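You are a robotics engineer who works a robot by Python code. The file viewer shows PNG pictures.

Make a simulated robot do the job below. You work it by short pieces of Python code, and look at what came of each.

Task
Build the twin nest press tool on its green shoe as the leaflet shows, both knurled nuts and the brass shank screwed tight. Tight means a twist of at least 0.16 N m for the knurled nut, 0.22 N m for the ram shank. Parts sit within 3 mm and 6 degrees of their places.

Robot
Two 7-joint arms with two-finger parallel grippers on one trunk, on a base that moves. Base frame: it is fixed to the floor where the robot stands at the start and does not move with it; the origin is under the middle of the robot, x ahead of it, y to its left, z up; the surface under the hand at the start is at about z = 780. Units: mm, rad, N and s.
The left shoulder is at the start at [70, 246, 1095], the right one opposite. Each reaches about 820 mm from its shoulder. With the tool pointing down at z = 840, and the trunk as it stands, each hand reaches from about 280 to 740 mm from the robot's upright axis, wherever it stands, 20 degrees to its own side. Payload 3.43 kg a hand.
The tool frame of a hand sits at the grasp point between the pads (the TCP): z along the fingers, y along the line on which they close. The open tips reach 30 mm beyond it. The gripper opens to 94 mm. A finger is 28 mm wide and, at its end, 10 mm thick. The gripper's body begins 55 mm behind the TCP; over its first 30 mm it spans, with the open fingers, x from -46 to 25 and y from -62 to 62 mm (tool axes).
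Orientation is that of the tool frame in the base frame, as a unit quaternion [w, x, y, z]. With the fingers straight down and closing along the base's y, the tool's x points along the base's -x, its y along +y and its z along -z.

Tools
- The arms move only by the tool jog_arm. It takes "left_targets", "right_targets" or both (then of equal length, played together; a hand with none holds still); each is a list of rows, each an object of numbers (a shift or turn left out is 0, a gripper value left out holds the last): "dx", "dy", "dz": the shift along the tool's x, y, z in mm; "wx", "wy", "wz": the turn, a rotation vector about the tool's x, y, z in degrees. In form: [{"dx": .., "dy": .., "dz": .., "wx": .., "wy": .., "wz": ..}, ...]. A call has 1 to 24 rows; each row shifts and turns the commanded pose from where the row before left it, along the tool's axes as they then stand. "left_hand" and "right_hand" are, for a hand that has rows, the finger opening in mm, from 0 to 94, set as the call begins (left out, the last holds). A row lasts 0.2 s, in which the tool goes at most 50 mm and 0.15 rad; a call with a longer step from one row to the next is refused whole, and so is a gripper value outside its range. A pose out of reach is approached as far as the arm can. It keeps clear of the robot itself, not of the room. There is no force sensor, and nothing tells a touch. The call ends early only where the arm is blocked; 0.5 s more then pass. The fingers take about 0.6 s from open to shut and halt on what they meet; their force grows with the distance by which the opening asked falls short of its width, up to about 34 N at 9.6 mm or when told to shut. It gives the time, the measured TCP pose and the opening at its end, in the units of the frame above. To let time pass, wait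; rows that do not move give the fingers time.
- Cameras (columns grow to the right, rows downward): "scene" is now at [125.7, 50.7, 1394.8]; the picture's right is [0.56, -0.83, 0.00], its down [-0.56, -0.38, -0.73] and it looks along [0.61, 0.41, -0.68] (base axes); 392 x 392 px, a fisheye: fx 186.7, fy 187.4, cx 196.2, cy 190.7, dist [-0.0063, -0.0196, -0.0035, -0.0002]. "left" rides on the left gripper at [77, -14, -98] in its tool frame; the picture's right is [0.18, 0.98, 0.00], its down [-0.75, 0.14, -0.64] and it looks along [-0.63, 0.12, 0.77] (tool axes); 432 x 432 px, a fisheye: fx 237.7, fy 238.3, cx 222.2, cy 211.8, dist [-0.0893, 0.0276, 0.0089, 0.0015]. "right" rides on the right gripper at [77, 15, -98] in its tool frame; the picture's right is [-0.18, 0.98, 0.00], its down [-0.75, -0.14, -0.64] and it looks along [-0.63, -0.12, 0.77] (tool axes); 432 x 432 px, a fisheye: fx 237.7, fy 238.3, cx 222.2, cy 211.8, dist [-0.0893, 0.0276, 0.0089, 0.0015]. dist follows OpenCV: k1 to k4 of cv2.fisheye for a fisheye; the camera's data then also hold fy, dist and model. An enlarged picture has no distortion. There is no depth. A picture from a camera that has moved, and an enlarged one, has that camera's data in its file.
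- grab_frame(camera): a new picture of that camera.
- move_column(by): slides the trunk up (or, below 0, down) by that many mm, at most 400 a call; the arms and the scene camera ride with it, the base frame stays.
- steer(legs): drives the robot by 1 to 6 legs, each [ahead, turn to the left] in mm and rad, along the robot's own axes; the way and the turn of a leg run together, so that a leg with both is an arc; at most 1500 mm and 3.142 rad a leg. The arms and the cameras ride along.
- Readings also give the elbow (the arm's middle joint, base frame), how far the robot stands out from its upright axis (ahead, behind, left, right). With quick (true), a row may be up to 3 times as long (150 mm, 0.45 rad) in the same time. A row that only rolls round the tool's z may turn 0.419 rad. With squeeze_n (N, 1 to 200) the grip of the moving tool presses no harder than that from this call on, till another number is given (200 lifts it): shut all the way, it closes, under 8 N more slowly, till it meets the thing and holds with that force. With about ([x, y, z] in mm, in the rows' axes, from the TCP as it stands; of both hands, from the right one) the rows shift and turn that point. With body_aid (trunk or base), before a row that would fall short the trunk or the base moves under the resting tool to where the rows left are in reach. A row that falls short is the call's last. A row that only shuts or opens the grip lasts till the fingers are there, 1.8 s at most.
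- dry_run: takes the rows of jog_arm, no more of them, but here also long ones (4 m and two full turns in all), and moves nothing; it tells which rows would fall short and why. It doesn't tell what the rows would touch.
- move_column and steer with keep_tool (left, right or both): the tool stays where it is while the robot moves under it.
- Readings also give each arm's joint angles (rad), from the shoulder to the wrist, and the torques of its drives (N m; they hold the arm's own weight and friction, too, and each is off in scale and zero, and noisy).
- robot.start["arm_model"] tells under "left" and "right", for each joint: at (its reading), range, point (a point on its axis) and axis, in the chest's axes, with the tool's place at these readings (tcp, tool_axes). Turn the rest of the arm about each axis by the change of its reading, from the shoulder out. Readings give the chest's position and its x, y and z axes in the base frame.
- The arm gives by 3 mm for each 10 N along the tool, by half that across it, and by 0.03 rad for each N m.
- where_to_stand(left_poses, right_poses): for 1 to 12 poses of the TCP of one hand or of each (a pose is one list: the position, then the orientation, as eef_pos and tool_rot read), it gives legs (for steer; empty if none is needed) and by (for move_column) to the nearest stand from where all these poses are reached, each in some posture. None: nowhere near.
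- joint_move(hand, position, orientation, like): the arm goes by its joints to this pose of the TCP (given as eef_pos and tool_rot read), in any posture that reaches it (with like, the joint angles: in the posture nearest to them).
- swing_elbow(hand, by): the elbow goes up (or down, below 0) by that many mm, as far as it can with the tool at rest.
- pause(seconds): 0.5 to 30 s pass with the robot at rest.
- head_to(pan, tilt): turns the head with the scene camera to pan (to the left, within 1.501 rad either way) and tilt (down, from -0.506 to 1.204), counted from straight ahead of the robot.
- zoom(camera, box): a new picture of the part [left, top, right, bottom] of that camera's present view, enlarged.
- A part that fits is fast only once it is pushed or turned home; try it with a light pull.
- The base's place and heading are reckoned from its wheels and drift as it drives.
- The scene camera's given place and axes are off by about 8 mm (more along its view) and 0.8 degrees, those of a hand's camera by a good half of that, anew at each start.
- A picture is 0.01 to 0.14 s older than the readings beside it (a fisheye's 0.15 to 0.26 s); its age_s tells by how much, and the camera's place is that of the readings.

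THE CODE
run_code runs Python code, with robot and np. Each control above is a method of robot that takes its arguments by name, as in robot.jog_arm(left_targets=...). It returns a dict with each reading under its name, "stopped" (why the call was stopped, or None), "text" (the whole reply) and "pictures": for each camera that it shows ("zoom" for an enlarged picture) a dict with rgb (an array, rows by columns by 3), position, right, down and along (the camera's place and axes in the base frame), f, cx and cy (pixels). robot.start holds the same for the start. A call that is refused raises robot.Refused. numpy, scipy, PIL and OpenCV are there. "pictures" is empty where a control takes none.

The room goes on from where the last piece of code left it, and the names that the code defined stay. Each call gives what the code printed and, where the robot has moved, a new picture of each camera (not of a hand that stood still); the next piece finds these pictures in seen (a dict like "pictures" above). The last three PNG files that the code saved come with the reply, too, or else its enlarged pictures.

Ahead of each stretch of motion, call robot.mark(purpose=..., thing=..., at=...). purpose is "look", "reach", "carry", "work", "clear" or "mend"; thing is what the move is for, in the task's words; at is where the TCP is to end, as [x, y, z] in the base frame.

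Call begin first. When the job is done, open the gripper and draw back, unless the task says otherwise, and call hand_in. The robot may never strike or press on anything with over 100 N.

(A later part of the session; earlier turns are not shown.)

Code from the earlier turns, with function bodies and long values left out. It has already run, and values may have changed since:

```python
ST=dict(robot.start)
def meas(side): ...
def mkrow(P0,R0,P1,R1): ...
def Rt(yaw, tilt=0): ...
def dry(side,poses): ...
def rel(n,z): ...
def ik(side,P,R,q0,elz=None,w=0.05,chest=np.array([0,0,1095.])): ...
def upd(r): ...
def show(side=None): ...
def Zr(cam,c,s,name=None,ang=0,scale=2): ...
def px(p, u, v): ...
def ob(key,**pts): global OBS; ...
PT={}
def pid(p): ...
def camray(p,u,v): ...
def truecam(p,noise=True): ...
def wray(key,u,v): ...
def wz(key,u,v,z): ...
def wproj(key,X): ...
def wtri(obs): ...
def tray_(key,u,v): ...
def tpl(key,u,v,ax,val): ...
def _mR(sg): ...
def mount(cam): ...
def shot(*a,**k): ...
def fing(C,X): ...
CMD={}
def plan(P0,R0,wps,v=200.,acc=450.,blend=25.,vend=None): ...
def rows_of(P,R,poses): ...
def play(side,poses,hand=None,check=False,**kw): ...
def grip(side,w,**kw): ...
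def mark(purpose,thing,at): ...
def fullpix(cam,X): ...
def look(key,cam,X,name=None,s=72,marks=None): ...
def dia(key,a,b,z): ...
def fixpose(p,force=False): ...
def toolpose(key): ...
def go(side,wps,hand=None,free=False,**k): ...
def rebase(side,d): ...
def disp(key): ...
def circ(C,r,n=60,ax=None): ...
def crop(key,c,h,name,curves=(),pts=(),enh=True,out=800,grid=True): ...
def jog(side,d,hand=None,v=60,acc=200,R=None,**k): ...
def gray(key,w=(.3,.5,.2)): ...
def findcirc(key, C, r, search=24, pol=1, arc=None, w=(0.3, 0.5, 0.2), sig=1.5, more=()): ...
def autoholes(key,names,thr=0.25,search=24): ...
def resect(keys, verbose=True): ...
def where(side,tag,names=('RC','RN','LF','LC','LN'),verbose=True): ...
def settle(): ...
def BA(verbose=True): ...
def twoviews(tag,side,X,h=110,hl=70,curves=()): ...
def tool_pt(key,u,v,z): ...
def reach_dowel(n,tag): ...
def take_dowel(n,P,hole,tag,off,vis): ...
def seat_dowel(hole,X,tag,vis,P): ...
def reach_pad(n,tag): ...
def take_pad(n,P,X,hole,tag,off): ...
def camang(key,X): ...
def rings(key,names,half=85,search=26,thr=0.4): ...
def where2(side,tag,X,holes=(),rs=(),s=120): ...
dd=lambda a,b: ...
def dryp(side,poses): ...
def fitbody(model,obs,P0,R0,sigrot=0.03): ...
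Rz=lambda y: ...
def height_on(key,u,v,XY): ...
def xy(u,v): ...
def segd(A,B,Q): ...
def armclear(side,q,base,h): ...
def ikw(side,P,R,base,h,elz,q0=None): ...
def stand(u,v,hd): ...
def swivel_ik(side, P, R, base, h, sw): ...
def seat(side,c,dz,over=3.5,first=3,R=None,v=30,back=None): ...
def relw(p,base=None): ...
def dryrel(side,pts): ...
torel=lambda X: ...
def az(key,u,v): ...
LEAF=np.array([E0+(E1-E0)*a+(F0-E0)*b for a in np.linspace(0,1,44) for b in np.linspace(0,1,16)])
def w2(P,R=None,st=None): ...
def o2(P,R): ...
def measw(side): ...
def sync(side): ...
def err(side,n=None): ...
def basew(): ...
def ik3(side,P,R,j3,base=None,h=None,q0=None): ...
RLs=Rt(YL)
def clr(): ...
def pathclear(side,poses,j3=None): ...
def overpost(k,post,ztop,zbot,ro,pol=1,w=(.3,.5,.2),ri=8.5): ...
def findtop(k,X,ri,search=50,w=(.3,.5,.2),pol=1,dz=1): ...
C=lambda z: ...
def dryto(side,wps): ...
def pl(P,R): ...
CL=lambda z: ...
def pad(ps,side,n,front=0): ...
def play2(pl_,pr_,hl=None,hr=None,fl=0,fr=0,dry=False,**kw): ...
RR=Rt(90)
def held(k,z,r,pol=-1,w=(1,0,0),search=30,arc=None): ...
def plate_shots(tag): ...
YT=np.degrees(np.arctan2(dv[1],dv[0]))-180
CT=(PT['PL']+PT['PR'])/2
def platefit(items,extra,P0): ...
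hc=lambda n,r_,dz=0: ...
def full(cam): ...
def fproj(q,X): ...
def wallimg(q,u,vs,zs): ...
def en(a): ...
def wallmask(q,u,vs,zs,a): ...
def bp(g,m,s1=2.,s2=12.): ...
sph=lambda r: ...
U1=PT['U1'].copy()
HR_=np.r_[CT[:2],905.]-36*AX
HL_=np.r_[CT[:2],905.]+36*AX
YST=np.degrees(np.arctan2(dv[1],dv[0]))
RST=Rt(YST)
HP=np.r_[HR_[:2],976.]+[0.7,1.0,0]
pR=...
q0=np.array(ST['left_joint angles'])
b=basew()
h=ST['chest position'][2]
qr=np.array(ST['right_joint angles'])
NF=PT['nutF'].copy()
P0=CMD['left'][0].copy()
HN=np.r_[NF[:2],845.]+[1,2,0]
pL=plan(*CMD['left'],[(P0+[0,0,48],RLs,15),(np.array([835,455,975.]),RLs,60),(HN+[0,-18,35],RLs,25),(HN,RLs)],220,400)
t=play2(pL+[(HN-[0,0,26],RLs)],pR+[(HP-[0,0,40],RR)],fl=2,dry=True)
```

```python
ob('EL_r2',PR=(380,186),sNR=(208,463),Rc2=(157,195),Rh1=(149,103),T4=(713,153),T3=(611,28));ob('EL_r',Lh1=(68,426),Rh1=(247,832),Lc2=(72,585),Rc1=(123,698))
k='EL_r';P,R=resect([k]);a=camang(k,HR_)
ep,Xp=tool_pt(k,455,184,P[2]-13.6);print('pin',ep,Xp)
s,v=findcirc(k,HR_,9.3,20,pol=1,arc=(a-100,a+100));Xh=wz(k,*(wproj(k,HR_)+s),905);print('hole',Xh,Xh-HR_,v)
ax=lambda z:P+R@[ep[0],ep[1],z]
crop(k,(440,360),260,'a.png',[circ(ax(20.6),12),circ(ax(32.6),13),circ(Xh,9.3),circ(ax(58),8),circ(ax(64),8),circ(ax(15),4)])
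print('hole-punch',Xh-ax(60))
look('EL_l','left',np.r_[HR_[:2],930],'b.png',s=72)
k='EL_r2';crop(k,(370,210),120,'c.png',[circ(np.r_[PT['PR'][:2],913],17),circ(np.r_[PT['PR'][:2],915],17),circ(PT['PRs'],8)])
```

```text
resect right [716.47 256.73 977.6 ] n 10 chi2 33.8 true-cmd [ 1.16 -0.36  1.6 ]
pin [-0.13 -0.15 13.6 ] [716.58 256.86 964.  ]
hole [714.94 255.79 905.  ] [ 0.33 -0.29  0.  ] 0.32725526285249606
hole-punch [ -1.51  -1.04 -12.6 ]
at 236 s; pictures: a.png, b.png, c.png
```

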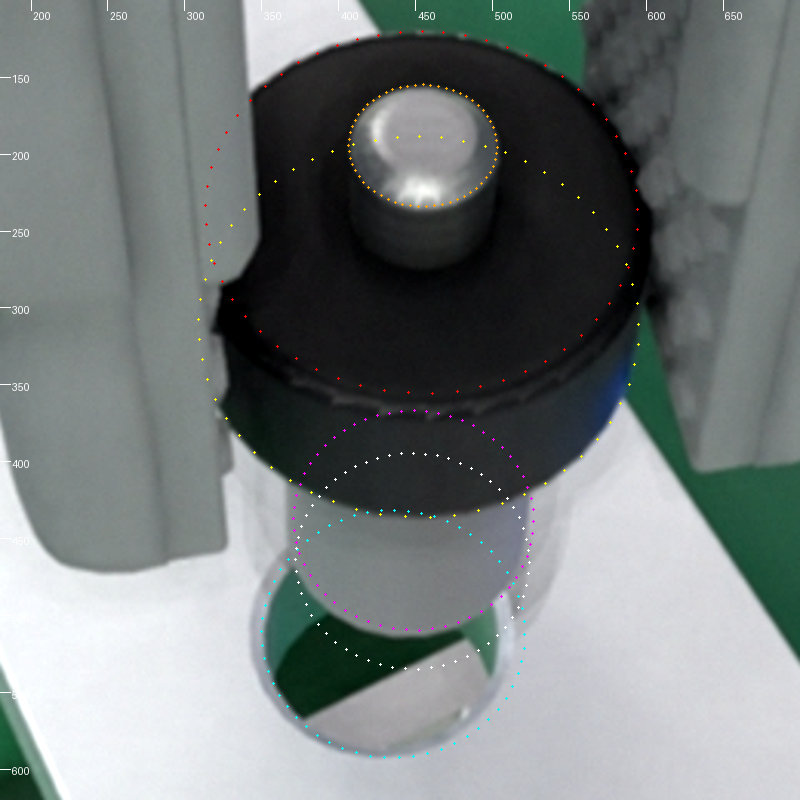

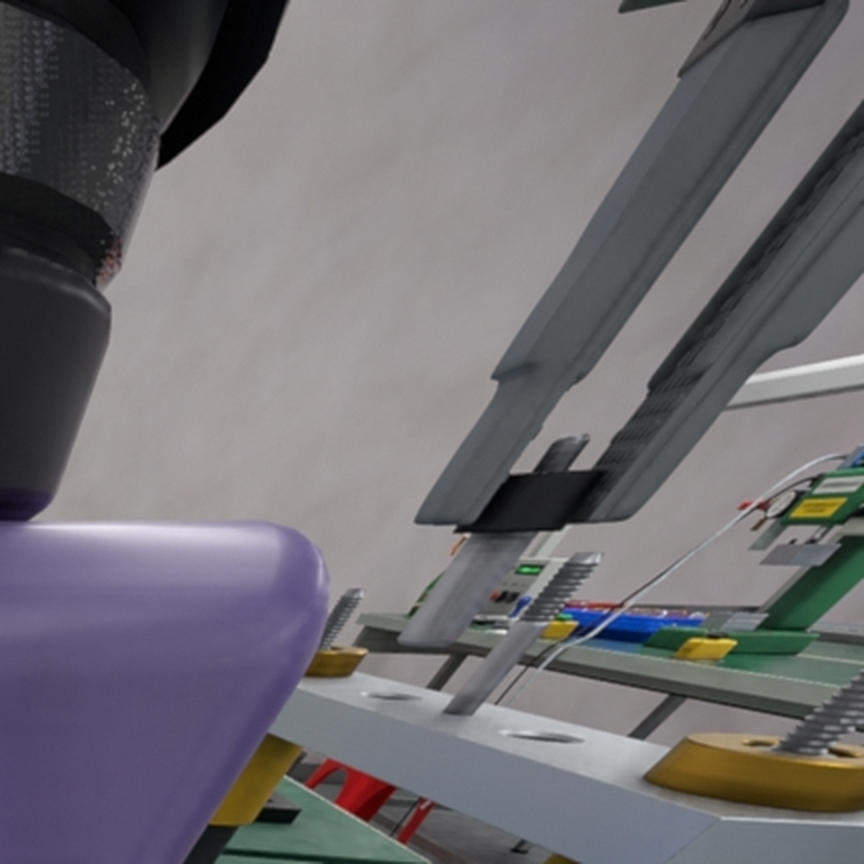

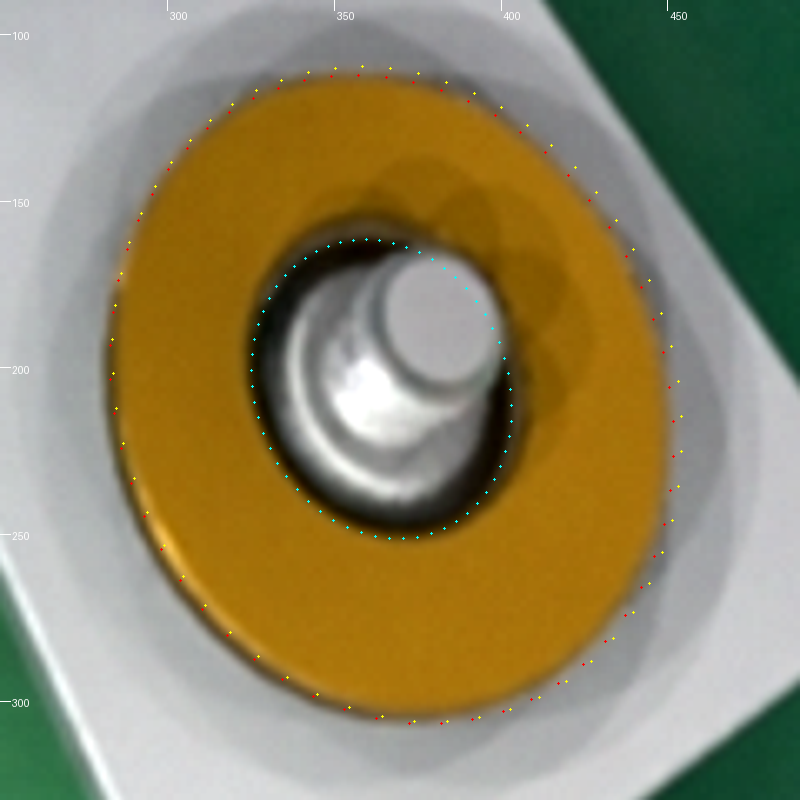

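```python
seat('right',[-2.0,-1.0],-40.0,over=2.0,first=7,v=40,back=0)
look('EM_r','right',np.r_[HR_[:2],915],'a.png',s=110)
look('EM_l','left',np.r_[HR_[:2],915],'b.png',s=72)
```

```text
right rows 7 at [712.92 254.72 936.9 ] meas-cmd [-0.38 -1.37  2.9 ] rot [ 0.16 -0.32  0.3 ] w 24.8 t 238.0
at 238 s; pictures: scene, right, a.png, b.png
```

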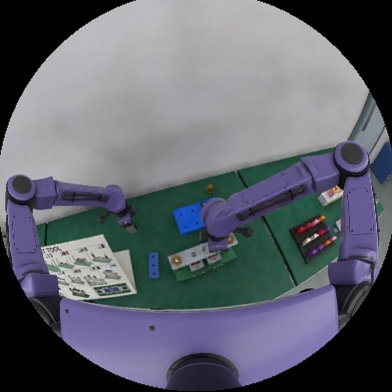

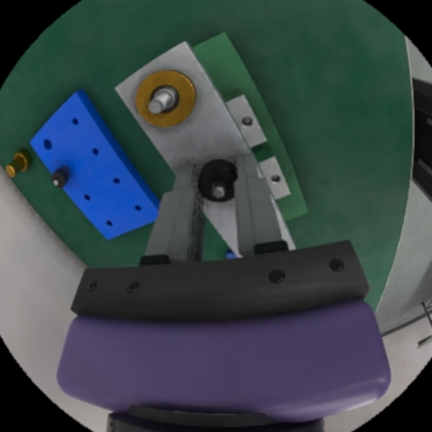

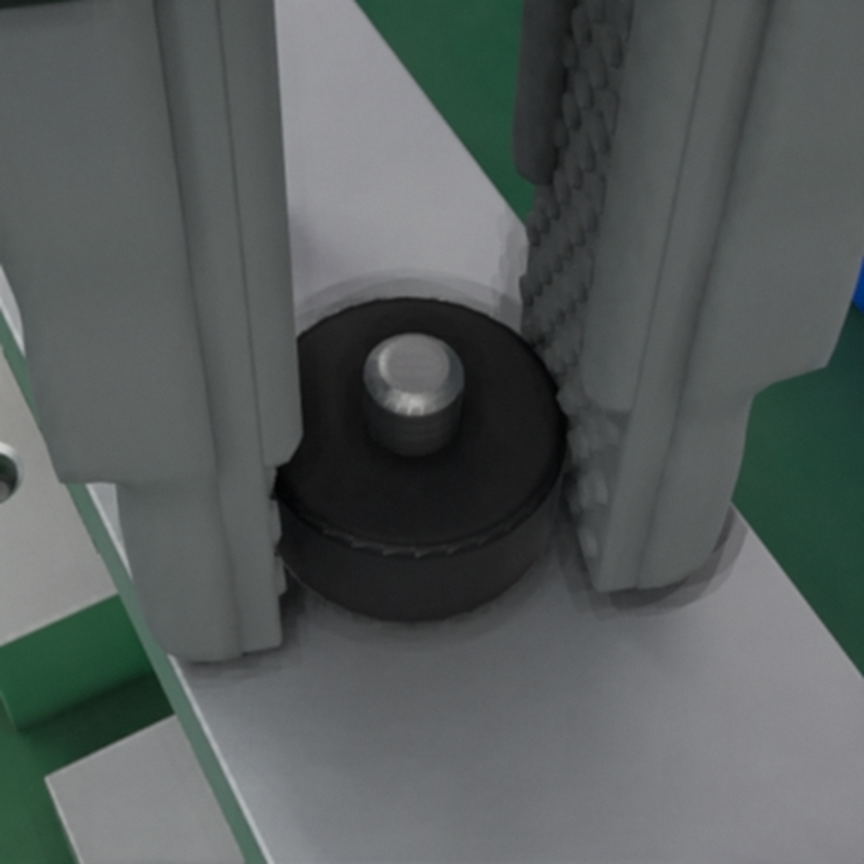

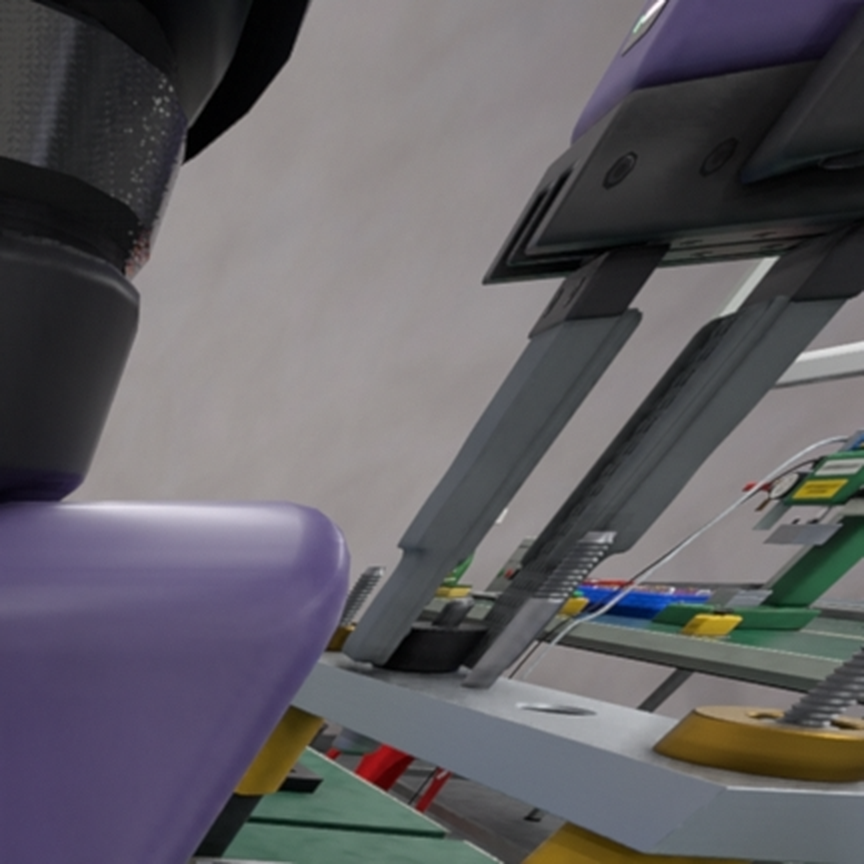

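```python
P0=CMD['right'][0].copy();HU=np.r_[U1[:2],865.]+[2.0,0,0]
pR=[(P0+[0,0,1.5],RR),(P0+[0,0,2],RR)]+plan(P0+[0,0,2],RR,[(P0+[0,0,42],RR,15),(np.array([860,260,945.]),RR,70),(HU+[-12,0,28],RR,20),(HU,RR)],200,400)
t=dryp('right',pR+[(HU-[0,0,24],RR)]);print(t);assert 'every row' in t
mark('reach','punch',np.r_[U1[:2],842])
play('right',pR,hand=48);settle();err('right')
look('EN_r','right',[U1,U1-[0,0,20]],'a.png',s=110)
look('EN_r2','right',[PT['T4'],PT['T3'],PT['T2']],'b.png',s=130)
look('EN_s','scene',np.r_[CT[:2],905],'c.png',s=80)
for k in ['EN_r','EN_r2']: print(k,{n:np.round(wproj(k,PT[n])).tolist() for n in ['U1','T2','T3','T4','tNR','tFR']})
```

```text
every row is in reach
right rows None at [937.38 262.81 865.  ] meas-cmd [-0.96 -1.06  0.  ] rot [-0.16 -0.    0.38] w 47.8 t 241.3
EN_r {'U1': [424.0, 346.0], 'T2': [-285.0, 308.0], 'T3': [-196.0, 703.0], 'T4': [-68.0, 1265.0], 'tNR': [-314.0, 1947.0], 'tFR': [1100.0, 1090.0]}
EN_r2 {'U1': [900.0, 84.0], 'T2': [468.0, 61.0], 'T3': [522.0, 302.0], 'T4': [600.0, 645.0], 'tNR': [450.0, 1061.0], 'tFR': [1313.0, 538.0]}
at 241 s; pictures: scene, right, a.png, b.png, c.png
```

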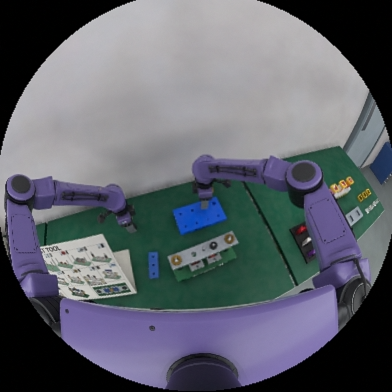

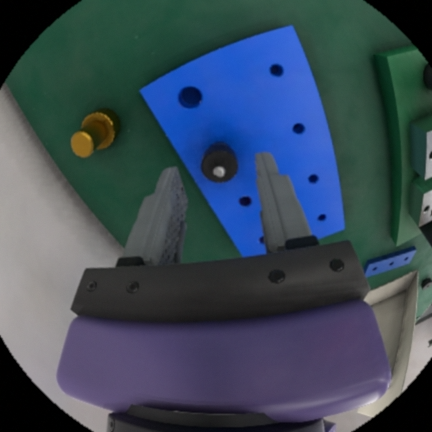

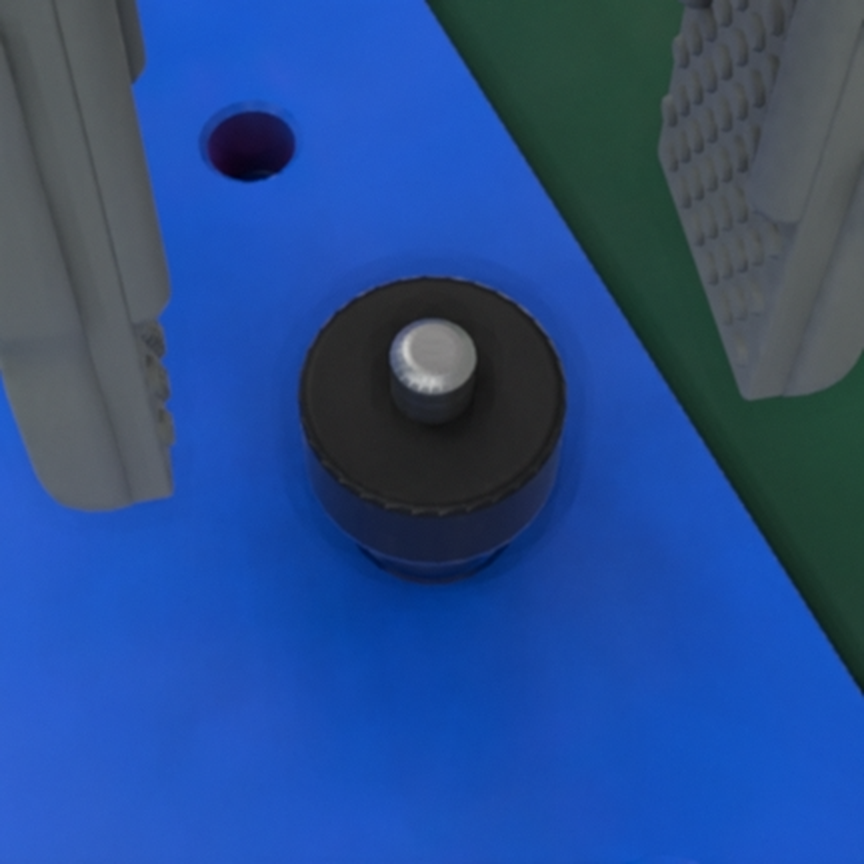

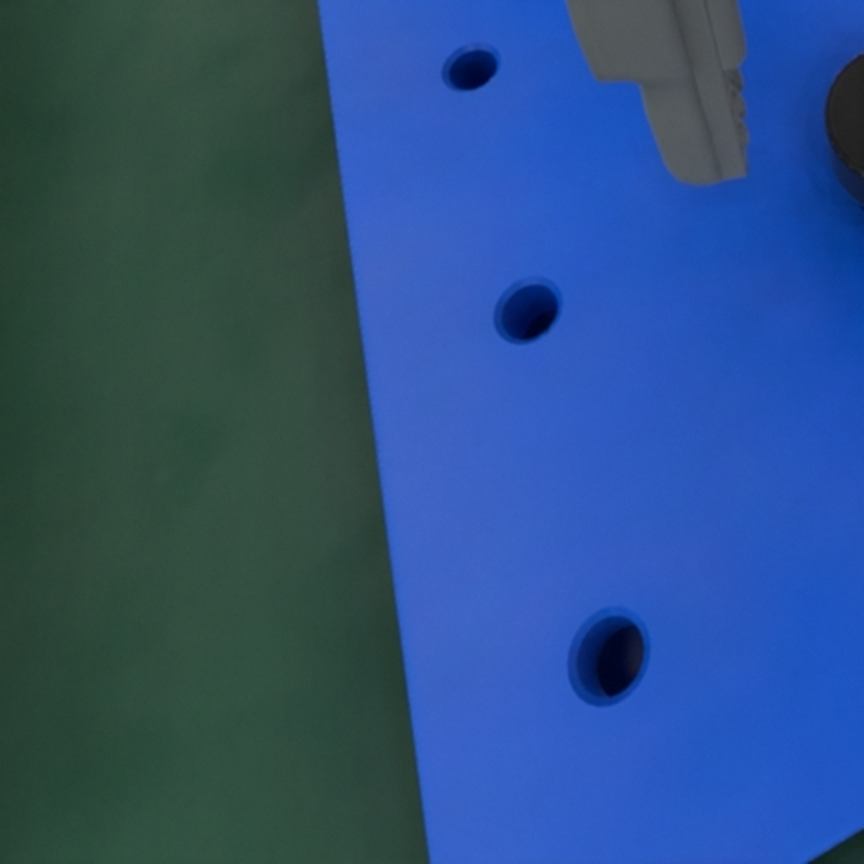

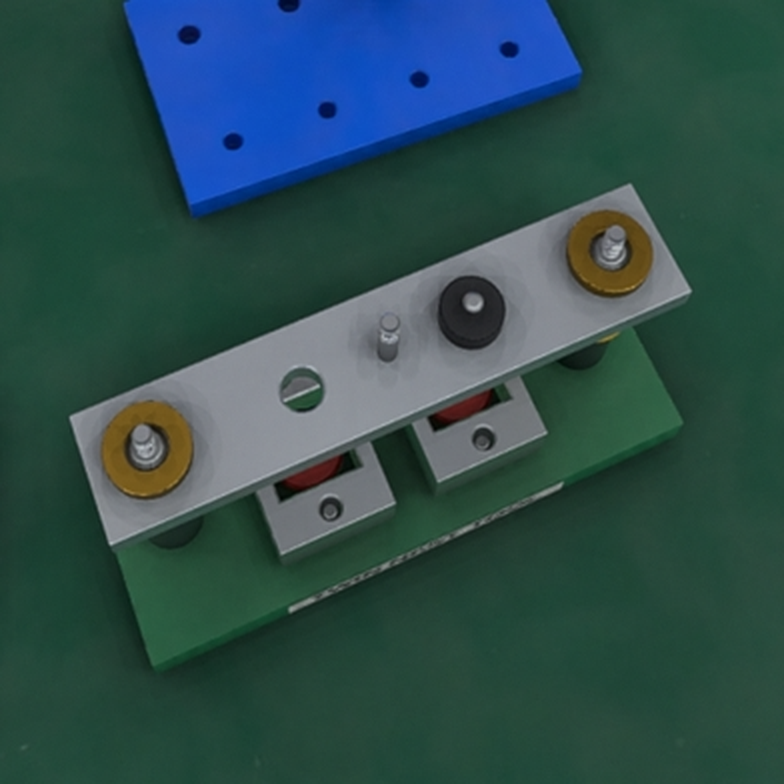

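```python
ob('EN_r2',T2=(471,67),T3=(527.5,310),T4=(609,656));ob('EN_r',U1=(434,351))
k='EN_r';P,R=resect([k]);eU,XU=tool_pt(k,434,351,827.5);print(eU,XU)
d=RR@np.array([eU[0],eU[1],P[2]-841.8]);print(d)
jog('right',d,v=70);grip('right',0)
zU=measw('right')[0][2]+(P[2]-865.0)-827.7;print('pin top below TCP',zU)
PR0=CMD['right'][0].copy();HP=np.r_[HL_[:2],973.]+[-1.0,0.5,0]
pR=plan(*CMD['right'],[(PR0+[0,0,22],RR,3),(PR0+[0,0,60],RR,25),(np.array([780,335,985.]),RR,50),(HP+[15,4,7],RR,12),(HP,RR)],170,300)
t=dryp('right',pR+[(HP-[0,0,40],RR)]);print(t);assert 'every row' in t
mark('carry','punch',np.r_[HL_[:2],938])
play('right',pR);settle();err('right')
look('EO_r','right',np.r_[HL_[:2],930],'a.png',s=110)
look('EO_r2','right',[PT['Rh1'],PT['PR'],HR_],'b.png',s=150)
look('EO_l','left',np.r_[HL_[:2],925],'c.png',s=72)
for k in ['EO_r','EO_r2']: print(k,{n:np.round(wproj(k,PT[n])).tolist() for n in ['PL','PR','sNR','sNL','Rc1','Rc2','Rh1','Lh1','Lc1','Lc2']})
```

```text
resect right [936.27 263.97 865.45] n 4 chi2 17.5 true-cmd [-2.07  0.1   0.45]
[-0.09 -0.12 37.95] [936.25 263.97 827.5 ]
[  0.12   0.09 -23.65]
right rows 4 at [938.18 262.21 840.4 ] meas-cmd [-0.28 -1.75 -0.95] rot [-0.16 -0.    0.38] w 47.8 t 242.5
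right rows None at [937.68 262.41 840.1 ] meas-cmd [-0.78 -1.55 -1.25] rot [-0.24  0.08  0.38] w 24.7 t 243.5
pin top below TCP 12.85002633902036
every row is in reach
right rows None at [693.07 323.09 973.5 ] meas-cmd [ 1.36 -2.08  0.5 ] rot [-0.24  0.08  0.38] w 24.7 t 247.1
EO_r {'PL': [178.0, -15.0], 'PR': [1654.0, 2432.0], 'sNR': [740.0, 2691.0], 'sNL': [-77.0, 499.0], 'Rc1': [326.0, 1246.0], 'Rc2': [543.0, 1772.0], 'Rh1': [493.0, 1442.0], 'Lh1': [235.0, 864.0], 'Lc1': [108.0, 728.0], 'Lc2': [254.0, 1088.0]}
EO_r2 {'PL': [68.0, -210.0], 'PR': [609.0, 687.0], 'sNR': [274.0, 782.0], 'sNL': [-26.0, -22.0], 'Rc1': [122.0, 252.0], 'Rc2': [202.0, 445.0], 'Rh1': [183.0, 324.0], 'Lh1': [89.0, 112.0], 'Lc1': [42.0, 62.0], 'Lc2': [96.0, 194.0]}
at 247 s; pictures: scene, right, a.png, b.png, c.png
```

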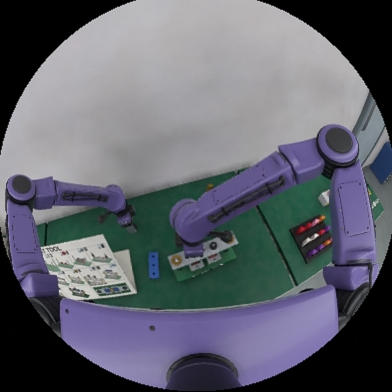

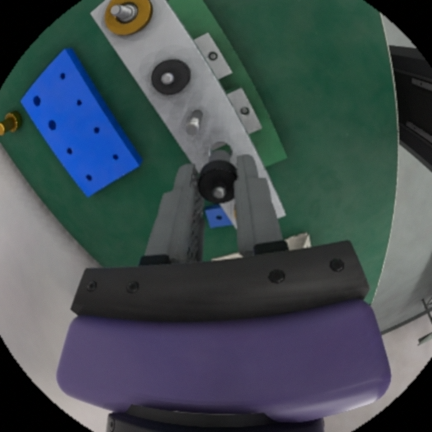

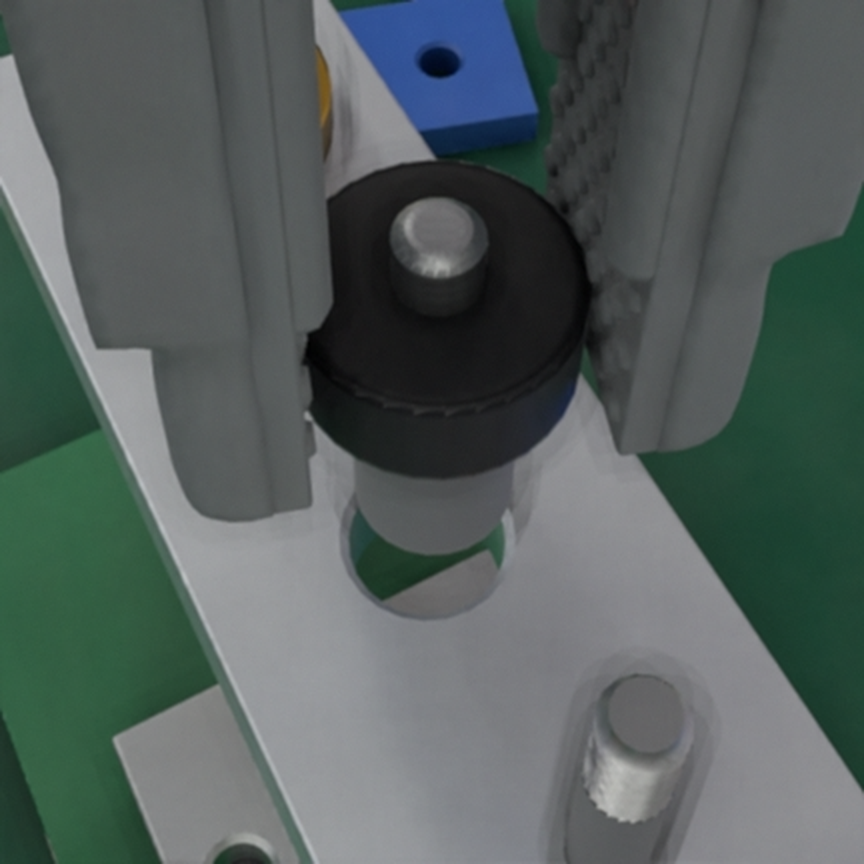

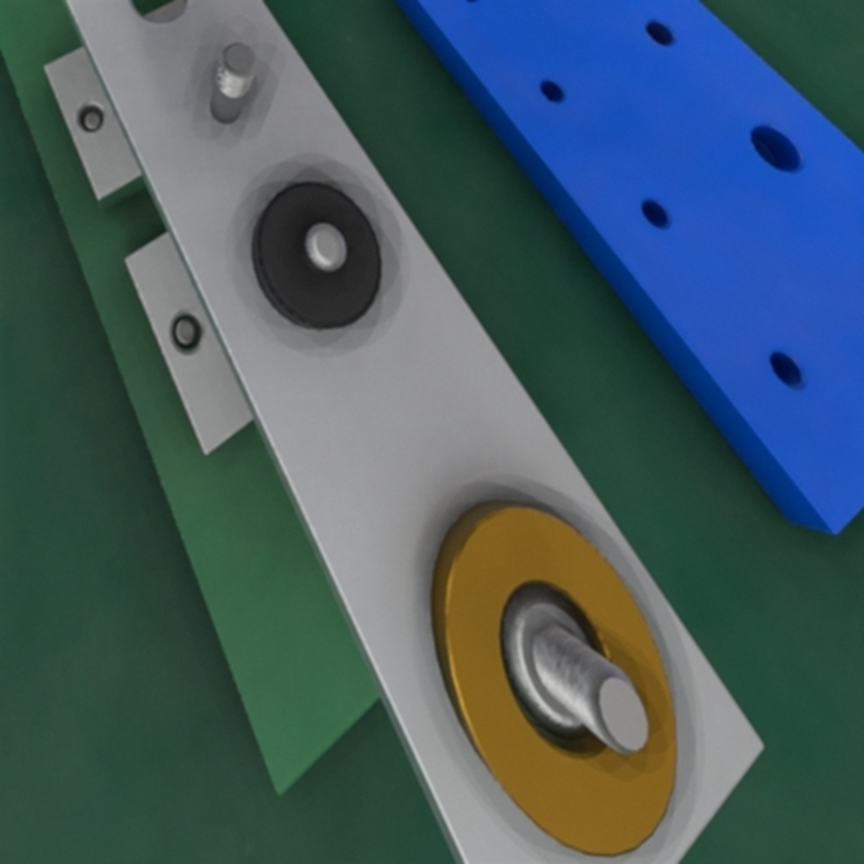

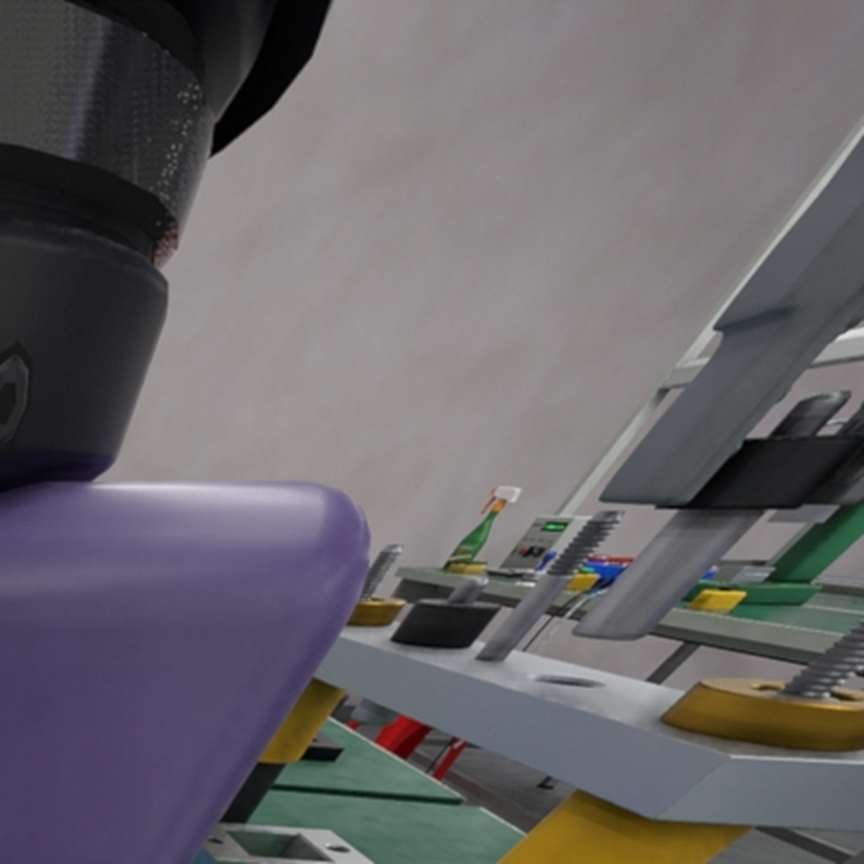

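```python
ob('EO_r2',PR=(622,714),sNR=(280,795),Rc1=(125,260),Rc2=(205,455),Rh1=(186,332),Lh1=(91,118),Lc1=(44,67),Lc2=(98,201),T4=(786,369),T3=(655,214),T2=(552,91));ob('EO_r',Lc1=(113,739),st3=(439,61))
k='EO_r';P,R=resect([k]);a=camang(k,HL_)
ep,Xp=tool_pt(k,439,225,P[2]-12.9);print('pin',ep,Xp)
Xh=wz(k,427.5,536,905);print('hole',Xh,Xh-HL_)
ax=lambda z:P+R@[ep[0],ep[1],z]
crop(k,(440,390),260,'a.png',[circ(ax(19.9),12),circ(ax(31.9),13),circ(Xh,9.3),circ(ax(58.5),8),circ(ax(14.3),4)])
print('hole-punch',Xh-ax(58.5))
print('stud',wz(k,645,713,941)-CT,wz('EO_r2',238,58,941)-CT,'pinR',wz('EO_r2',327,246,924)-HR_)
```

```text
resect right [692.68 324.9  973.76] n 13 chi2 31.1 true-cmd [ 0.97 -0.27  0.76]
pin [-0.18 -0.06 12.9 ] [692.69 325.04 960.86]
hole [691.96 324.46 905.  ] [-0.75 -0.22  0.  ]
hole-punch [ -0.56  -0.42 -10.26]
stud [-0.88 -0.08 11.01] [-1.2  -0.31 11.01] pinR [-0.99 -0.12 19.  ]
at 247 s; pictures: a.png
```

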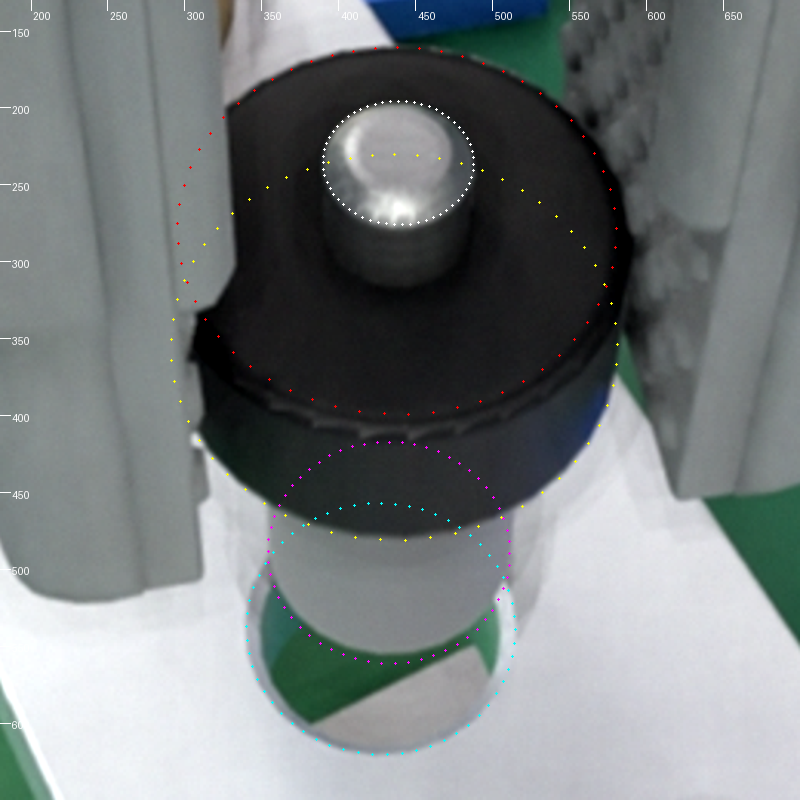

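```python
seat('right',[-0.6,-0.5],-36.9,over=1.5,first=5,v=40,back=0)
look('EP_l','left',np.r_[HL_[:2],915],'b.png',s=72)
look('EP_r','right',np.r_[HL_[:2],915],'a.png',s=110)
show('right')
P0=CMD['right'][0].copy();HS=np.r_[PT['st2'][:2],838.]
for yaw in [YST,YST+180]:
    Rs_=Rt(yaw)
    pR=plan(P0,RR,[(P0+[0,0,48],RR,15),(np.array([690,455,985.]),Rt((90+3*yaw)/4),30),(HS+[0,0,90],Rs_,40),(HS,Rs_)],200,400)
    print(yaw,len(pR),dryp('right',pR+[(HS-[0,0,29],Rs_)]),pathclear('right',pR+[(HS-[0,0,29],Rs_)],1.1))
```

```text
right rows 7 at [691.27 323.58 937.  ] meas-cmd [ 0.16 -1.1   2.4 ] rot [-0.16 -0.    0.3 ] w 24.7 t 248.8
right [692.8 321.6 937. ] yaw 89.92 tilt -0.16 roll -0.00 w 24.7 q [ 1.82  0.19  1.    2.08 -1.28 -1.18  0.54] elb [723.2, 38.7, 1305.6]
t 248.8 base [382.5, 333.2, -0.041] chest [381.2, 331.2, 1251.8]
1.4065806648889645 18 every row is in reach {'fore': 46, 'wrist': 32, 'cam': 63}
181.40658066488896 18 every row is in reach {'fore': 46, 'wrist': 32, 'cam': 86}
at 249 s; pictures: scene, right, b.png, a.png
```

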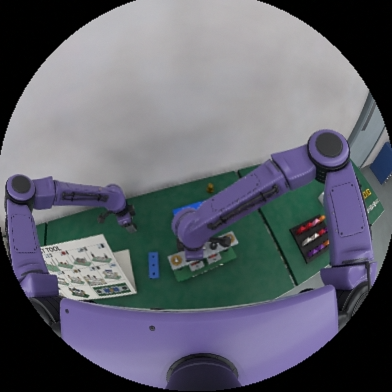

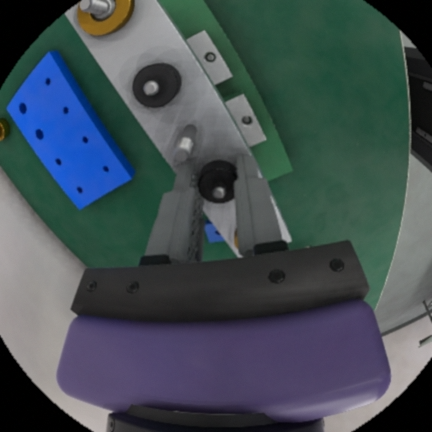

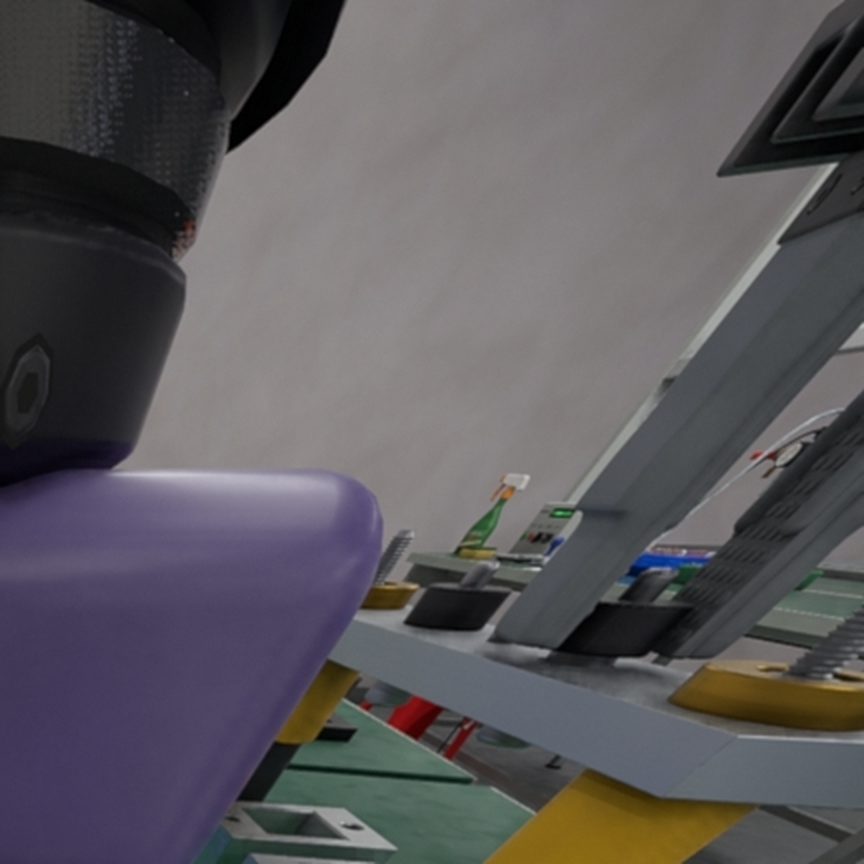

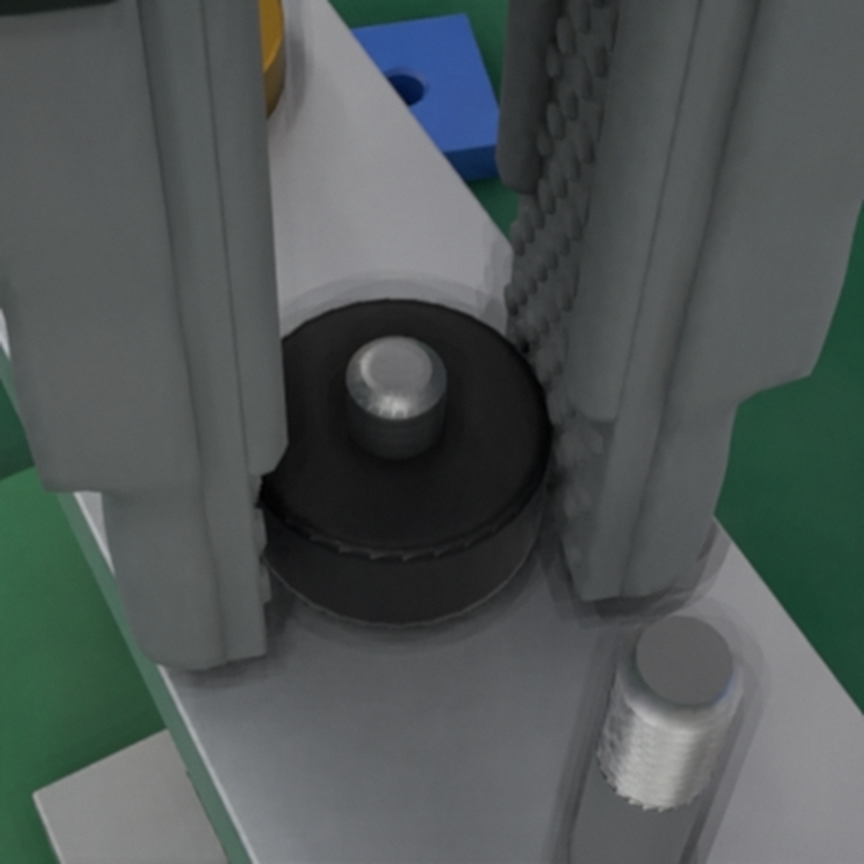

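```python
P0=CMD['right'][0].copy();HS=np.r_[PT['st2'][:2],840.]+[-0.5,1.0,0]
pR=[(P0+[0,0,1.5],RR),(P0+[0,0,2],RR)]+plan(P0+[0,0,2],RR,[(P0+[0,0,50],RR,12),(np.array([690,465,987.]),Rt(22),30),(HS+[0,0,90],RST,40),(HS,RST)],200,400)
for p,R_ in pR: print(p,round(np.degrees(np.arctan2(-R_[0,1],R_[1,1]))),end=' | ')
t=dryp('right',pR+[(HS-[0,0,29],RST)]);print(t);assert 'every row' in t
mark('reach','strap',np.r_[PT['st2'][:2],811])
play('right',pR,hand=58);settle();err('right')
look('EQ_r','right',[PT['st1'],PT['st3']],'a.png',s=140)
look('EQ_s','scene',np.r_[PT['st2'][:2],900],'b.png',s=130)
k='EQ_r';res={}
for n in ['st1','st2','st3']: res[n]=findtop(k,PT[n],4.3,search=30,w=(0,0,1))
```

```text
[691.11 324.68 936.1 ] 90 | [691.11 324.68 936.6 ] 90 | [691.11 324.68 943.92] 90 | [691.11 324.68 965.88] 90 | [691.04 332.67 984.33] 87 | [690.93 346.86 984.98] 79 | [690.81 362.24 985.24] 72 | [690.69 377.62 985.51] 64 | [690.57 393.01 985.77] 57 | [690.45 408.39 986.03] 49 | [690.33 423.77 986.29] 42 | [690.2  438.9  986.43] 35 | [690.08 450.21 984.61] 27 | [689.88 463.1  978.02] 20 | [689.49 476.45 959.77] 12 | [689.16 483.87 937.39] 5 | [688.95 488.56 904.78] 1 | [688.93 488.99 869.28] 1 | [688.93 488.99 847.32] 1 | [688.93 488.99 840.  ] 1 | every row is in reach
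right rows None at [688.59 487.07 838.9 ] meas-cmd [-0.34 -1.93 -1.1 ] rot [-0.23  0.11  0.35] w 57.6 t 254.0
found [ 1.5  -1.25] 0.76 in tool [33.65  0.22 50.33] at [653.62 486.83 789.19]
found [ 2.75 -1.5 ] 0.76 in tool [-2.33 -0.15 50.25] at [689.6 487.6 789.2]
found [ 2.25 -1.  ] 0.73 in tool [-38.25  -0.45  50.21] at [725.51 488.43 789.17]
at 254 s; pictures: scene, right, a.png, b.png
```

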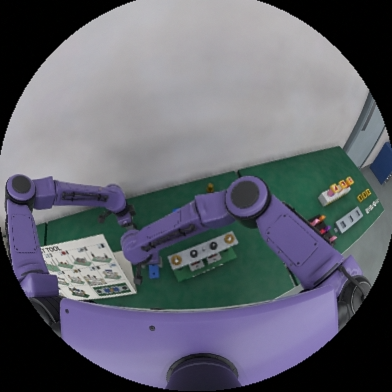

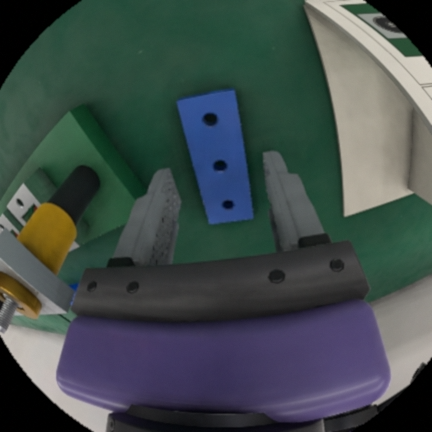

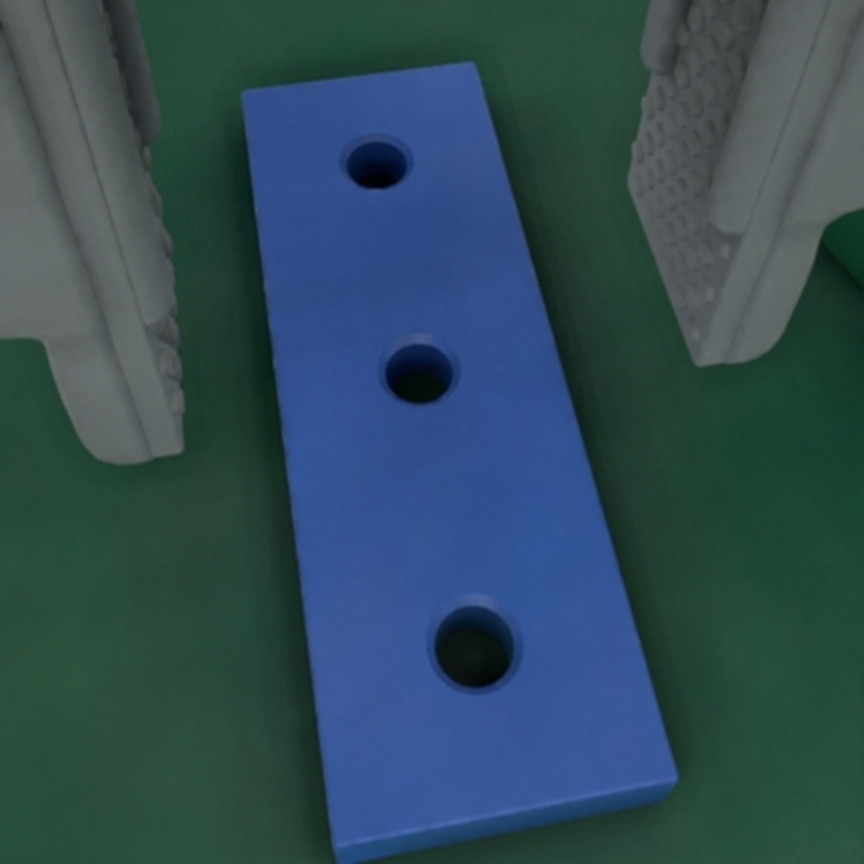

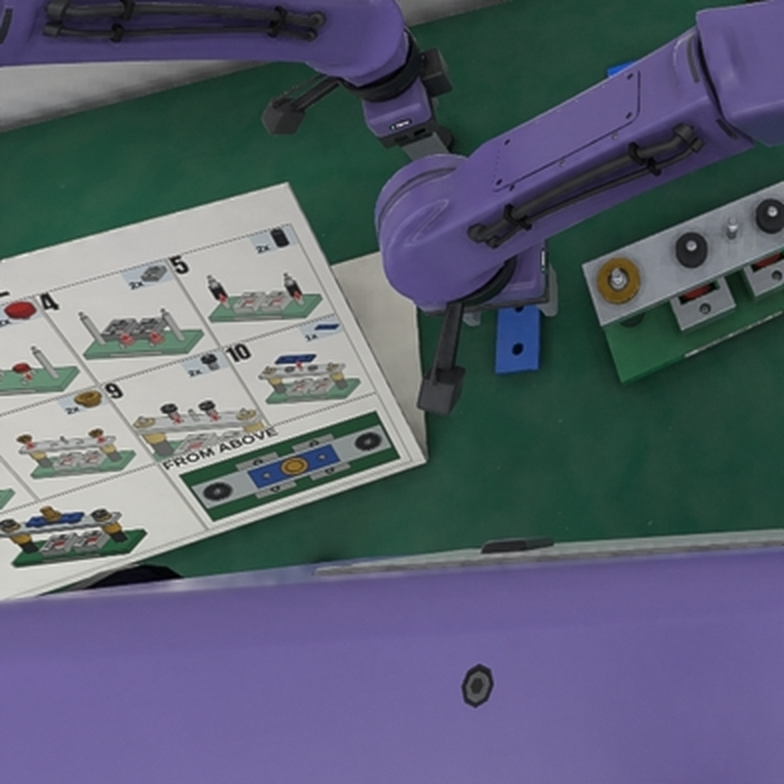

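```python
R2=Rz(-0.5)@RST;d=RST@np.array([-2.3,-0.13,28.0])
jog('right',d,v=70,R=R2);grip('right',0)
look('ER_r','right',[PT['st1'],PT['st3']],'a.png',s=150)
k='ER_r';res={}
for n in ['st1','st2','st3']: res[n]=findtop(k,PT[n],4.3,search=30,w=(0,0,1))
```

```text
right rows 4 at [690.19 486.58 812.6 ] meas-cmd [-1.04 -2.34  0.6 ] rot [-0.23  0.11  0.28] w 57.6 t 255.2
right rows None at [690.39 486.68 812.6 ] meas-cmd [-0.84 -2.24  0.6 ] rot [-0.12  0.23  0.16] w 37.8 t 256.2
found [ 7.75 -3.75] 0.69 in tool [35.59 -0.05 23.41] at [653.76 486.16 789.19]
found [ 8.25 -4.25] 0.67 in tool [-0.53 -0.04 23.22] at [689.88 486.9  789.2 ]
found [ 7.5  -3.75] 0.65 in tool [-36.58  -0.02  23.09] at [725.92 487.64 789.17]
at 256 s; pictures: scene, right, a.png
```

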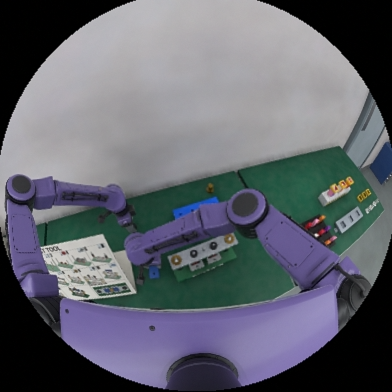

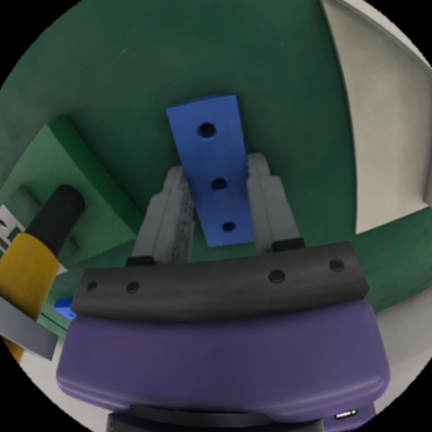

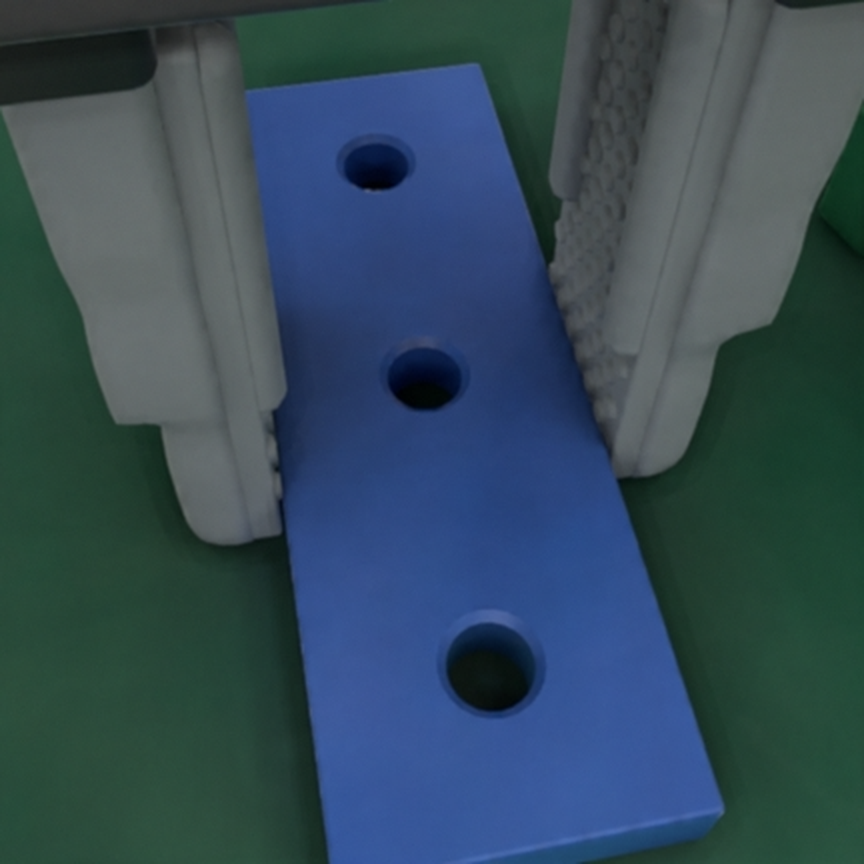

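```python
CS=np.r_[CT[:2]+[-0.9,-0.15],941.];RSf=Rt(YT+180-0.25)
P0=CMD['right'][0].copy();HP=np.r_[CS[:2],980.]+[-0.8,0.4,0]
pR=plan(*CMD['right'],[(P0+[0,0,75],R2,20),(np.array([690,475,990.]),Rt(40),35),(HP+[-3,30,12],RSf,15),(HP,RSf)],200,400)
for p,R_ in pR: print(p,round(np.degrees(np.arctan2(-R_[0,1],R_[1,1]))),end=' | ')
t=dryp('right',(pR+[(HP-[0,0,30],RSf)])[:24]);print(t,len(pR));assert 'every row' in t
mark('carry','strap',np.r_[CS[:2],950])
play('right',pR);settle();err('right')
look('ES_r','right',np.r_[CS[:2],945],'a.png',s=150)
look('ES_r2','right',[PT['PR'],PT['sNR'],PT['Rh1']],'b.png',s=150)
look('ES_l','left',np.r_[CS[:2],930],'c.png',s=72)
for k in ['ES_r','ES_r2']: print(k,{n:np.round(wproj(k,PT[n])).tolist() for n in ['PL','PR','sNR','sFR','Rc1','Rc2','Rh1','Lh1','Lc1','Lc2','T3','T4']})
```

```text
[691.23 488.92 819.23] 1 | [691.23 488.92 840.9 ] 1 | [691.22 488.78 876.04] 1 | [691.06 487.02 900.54] 6 | [690.84 484.48 919.87] 13 | [690.61 481.84 939.38] 21 | [690.38 479.11 958.82] 28 | [690.43 472.59 975.54] 36 | [690.87 461.7  985.46] 43 | [691.46 450.06 989.5 ] 50 | [692.37 434.24 990.53] 58 | [693.35 417.29 990.75] 65 | [694.33 400.35 990.97] 73 | [695.31 383.4  991.19] 80 | [696.3  366.45 991.41] 87 | [697.28 349.51 991.63] 95 | [698.24 333.01 991.79] 102 | [699.35 317.64 989.88] 107 | [701.29 297.31 982.67] 107 | [701.96 290.63 980.  ] 107 | every row is in reach 20
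right rows None at [701.5  289.25 979.3 ] meas-cmd [-0.46 -1.39 -0.7 ] rot [0.13 0.19 0.49] w 37.8 t 261.3
ES_r {'PL': [332.0, -2.0], 'PR': [645.0, 1420.0], 'sNR': [237.0, 1626.0], 'sFR': [871.0, 1454.0], 'Rc1': [244.0, 768.0], 'Rc2': [273.0, 1085.0], 'Rh1': [304.0, 904.0], 'Lh1': [261.0, 548.0], 'Lc1': [214.0, 453.0], 'Lc2': [232.0, 671.0], 'T3': [1251.0, 1052.0], 'T4': [1425.0, 1414.0]}
ES_r2 {'PL': [396.0, -325.0], 'PR': [590.0, 556.0], 'sNR': [338.0, 683.0], 'sFR': [730.0, 577.0], 'Rc1': [342.0, 152.0], 'Rc2': [360.0, 348.0], 'Rh1': [379.0, 236.0], 'Lh1': [353.0, 16.0], 'Lc1': [323.0, -43.0], 'Lc2': [335.0, 92.0], 'T3': [965.0, 328.0], 'T4': [1073.0, 552.0]}
at 261 s; pictures: scene, right, a.png, b.png, c.png
```

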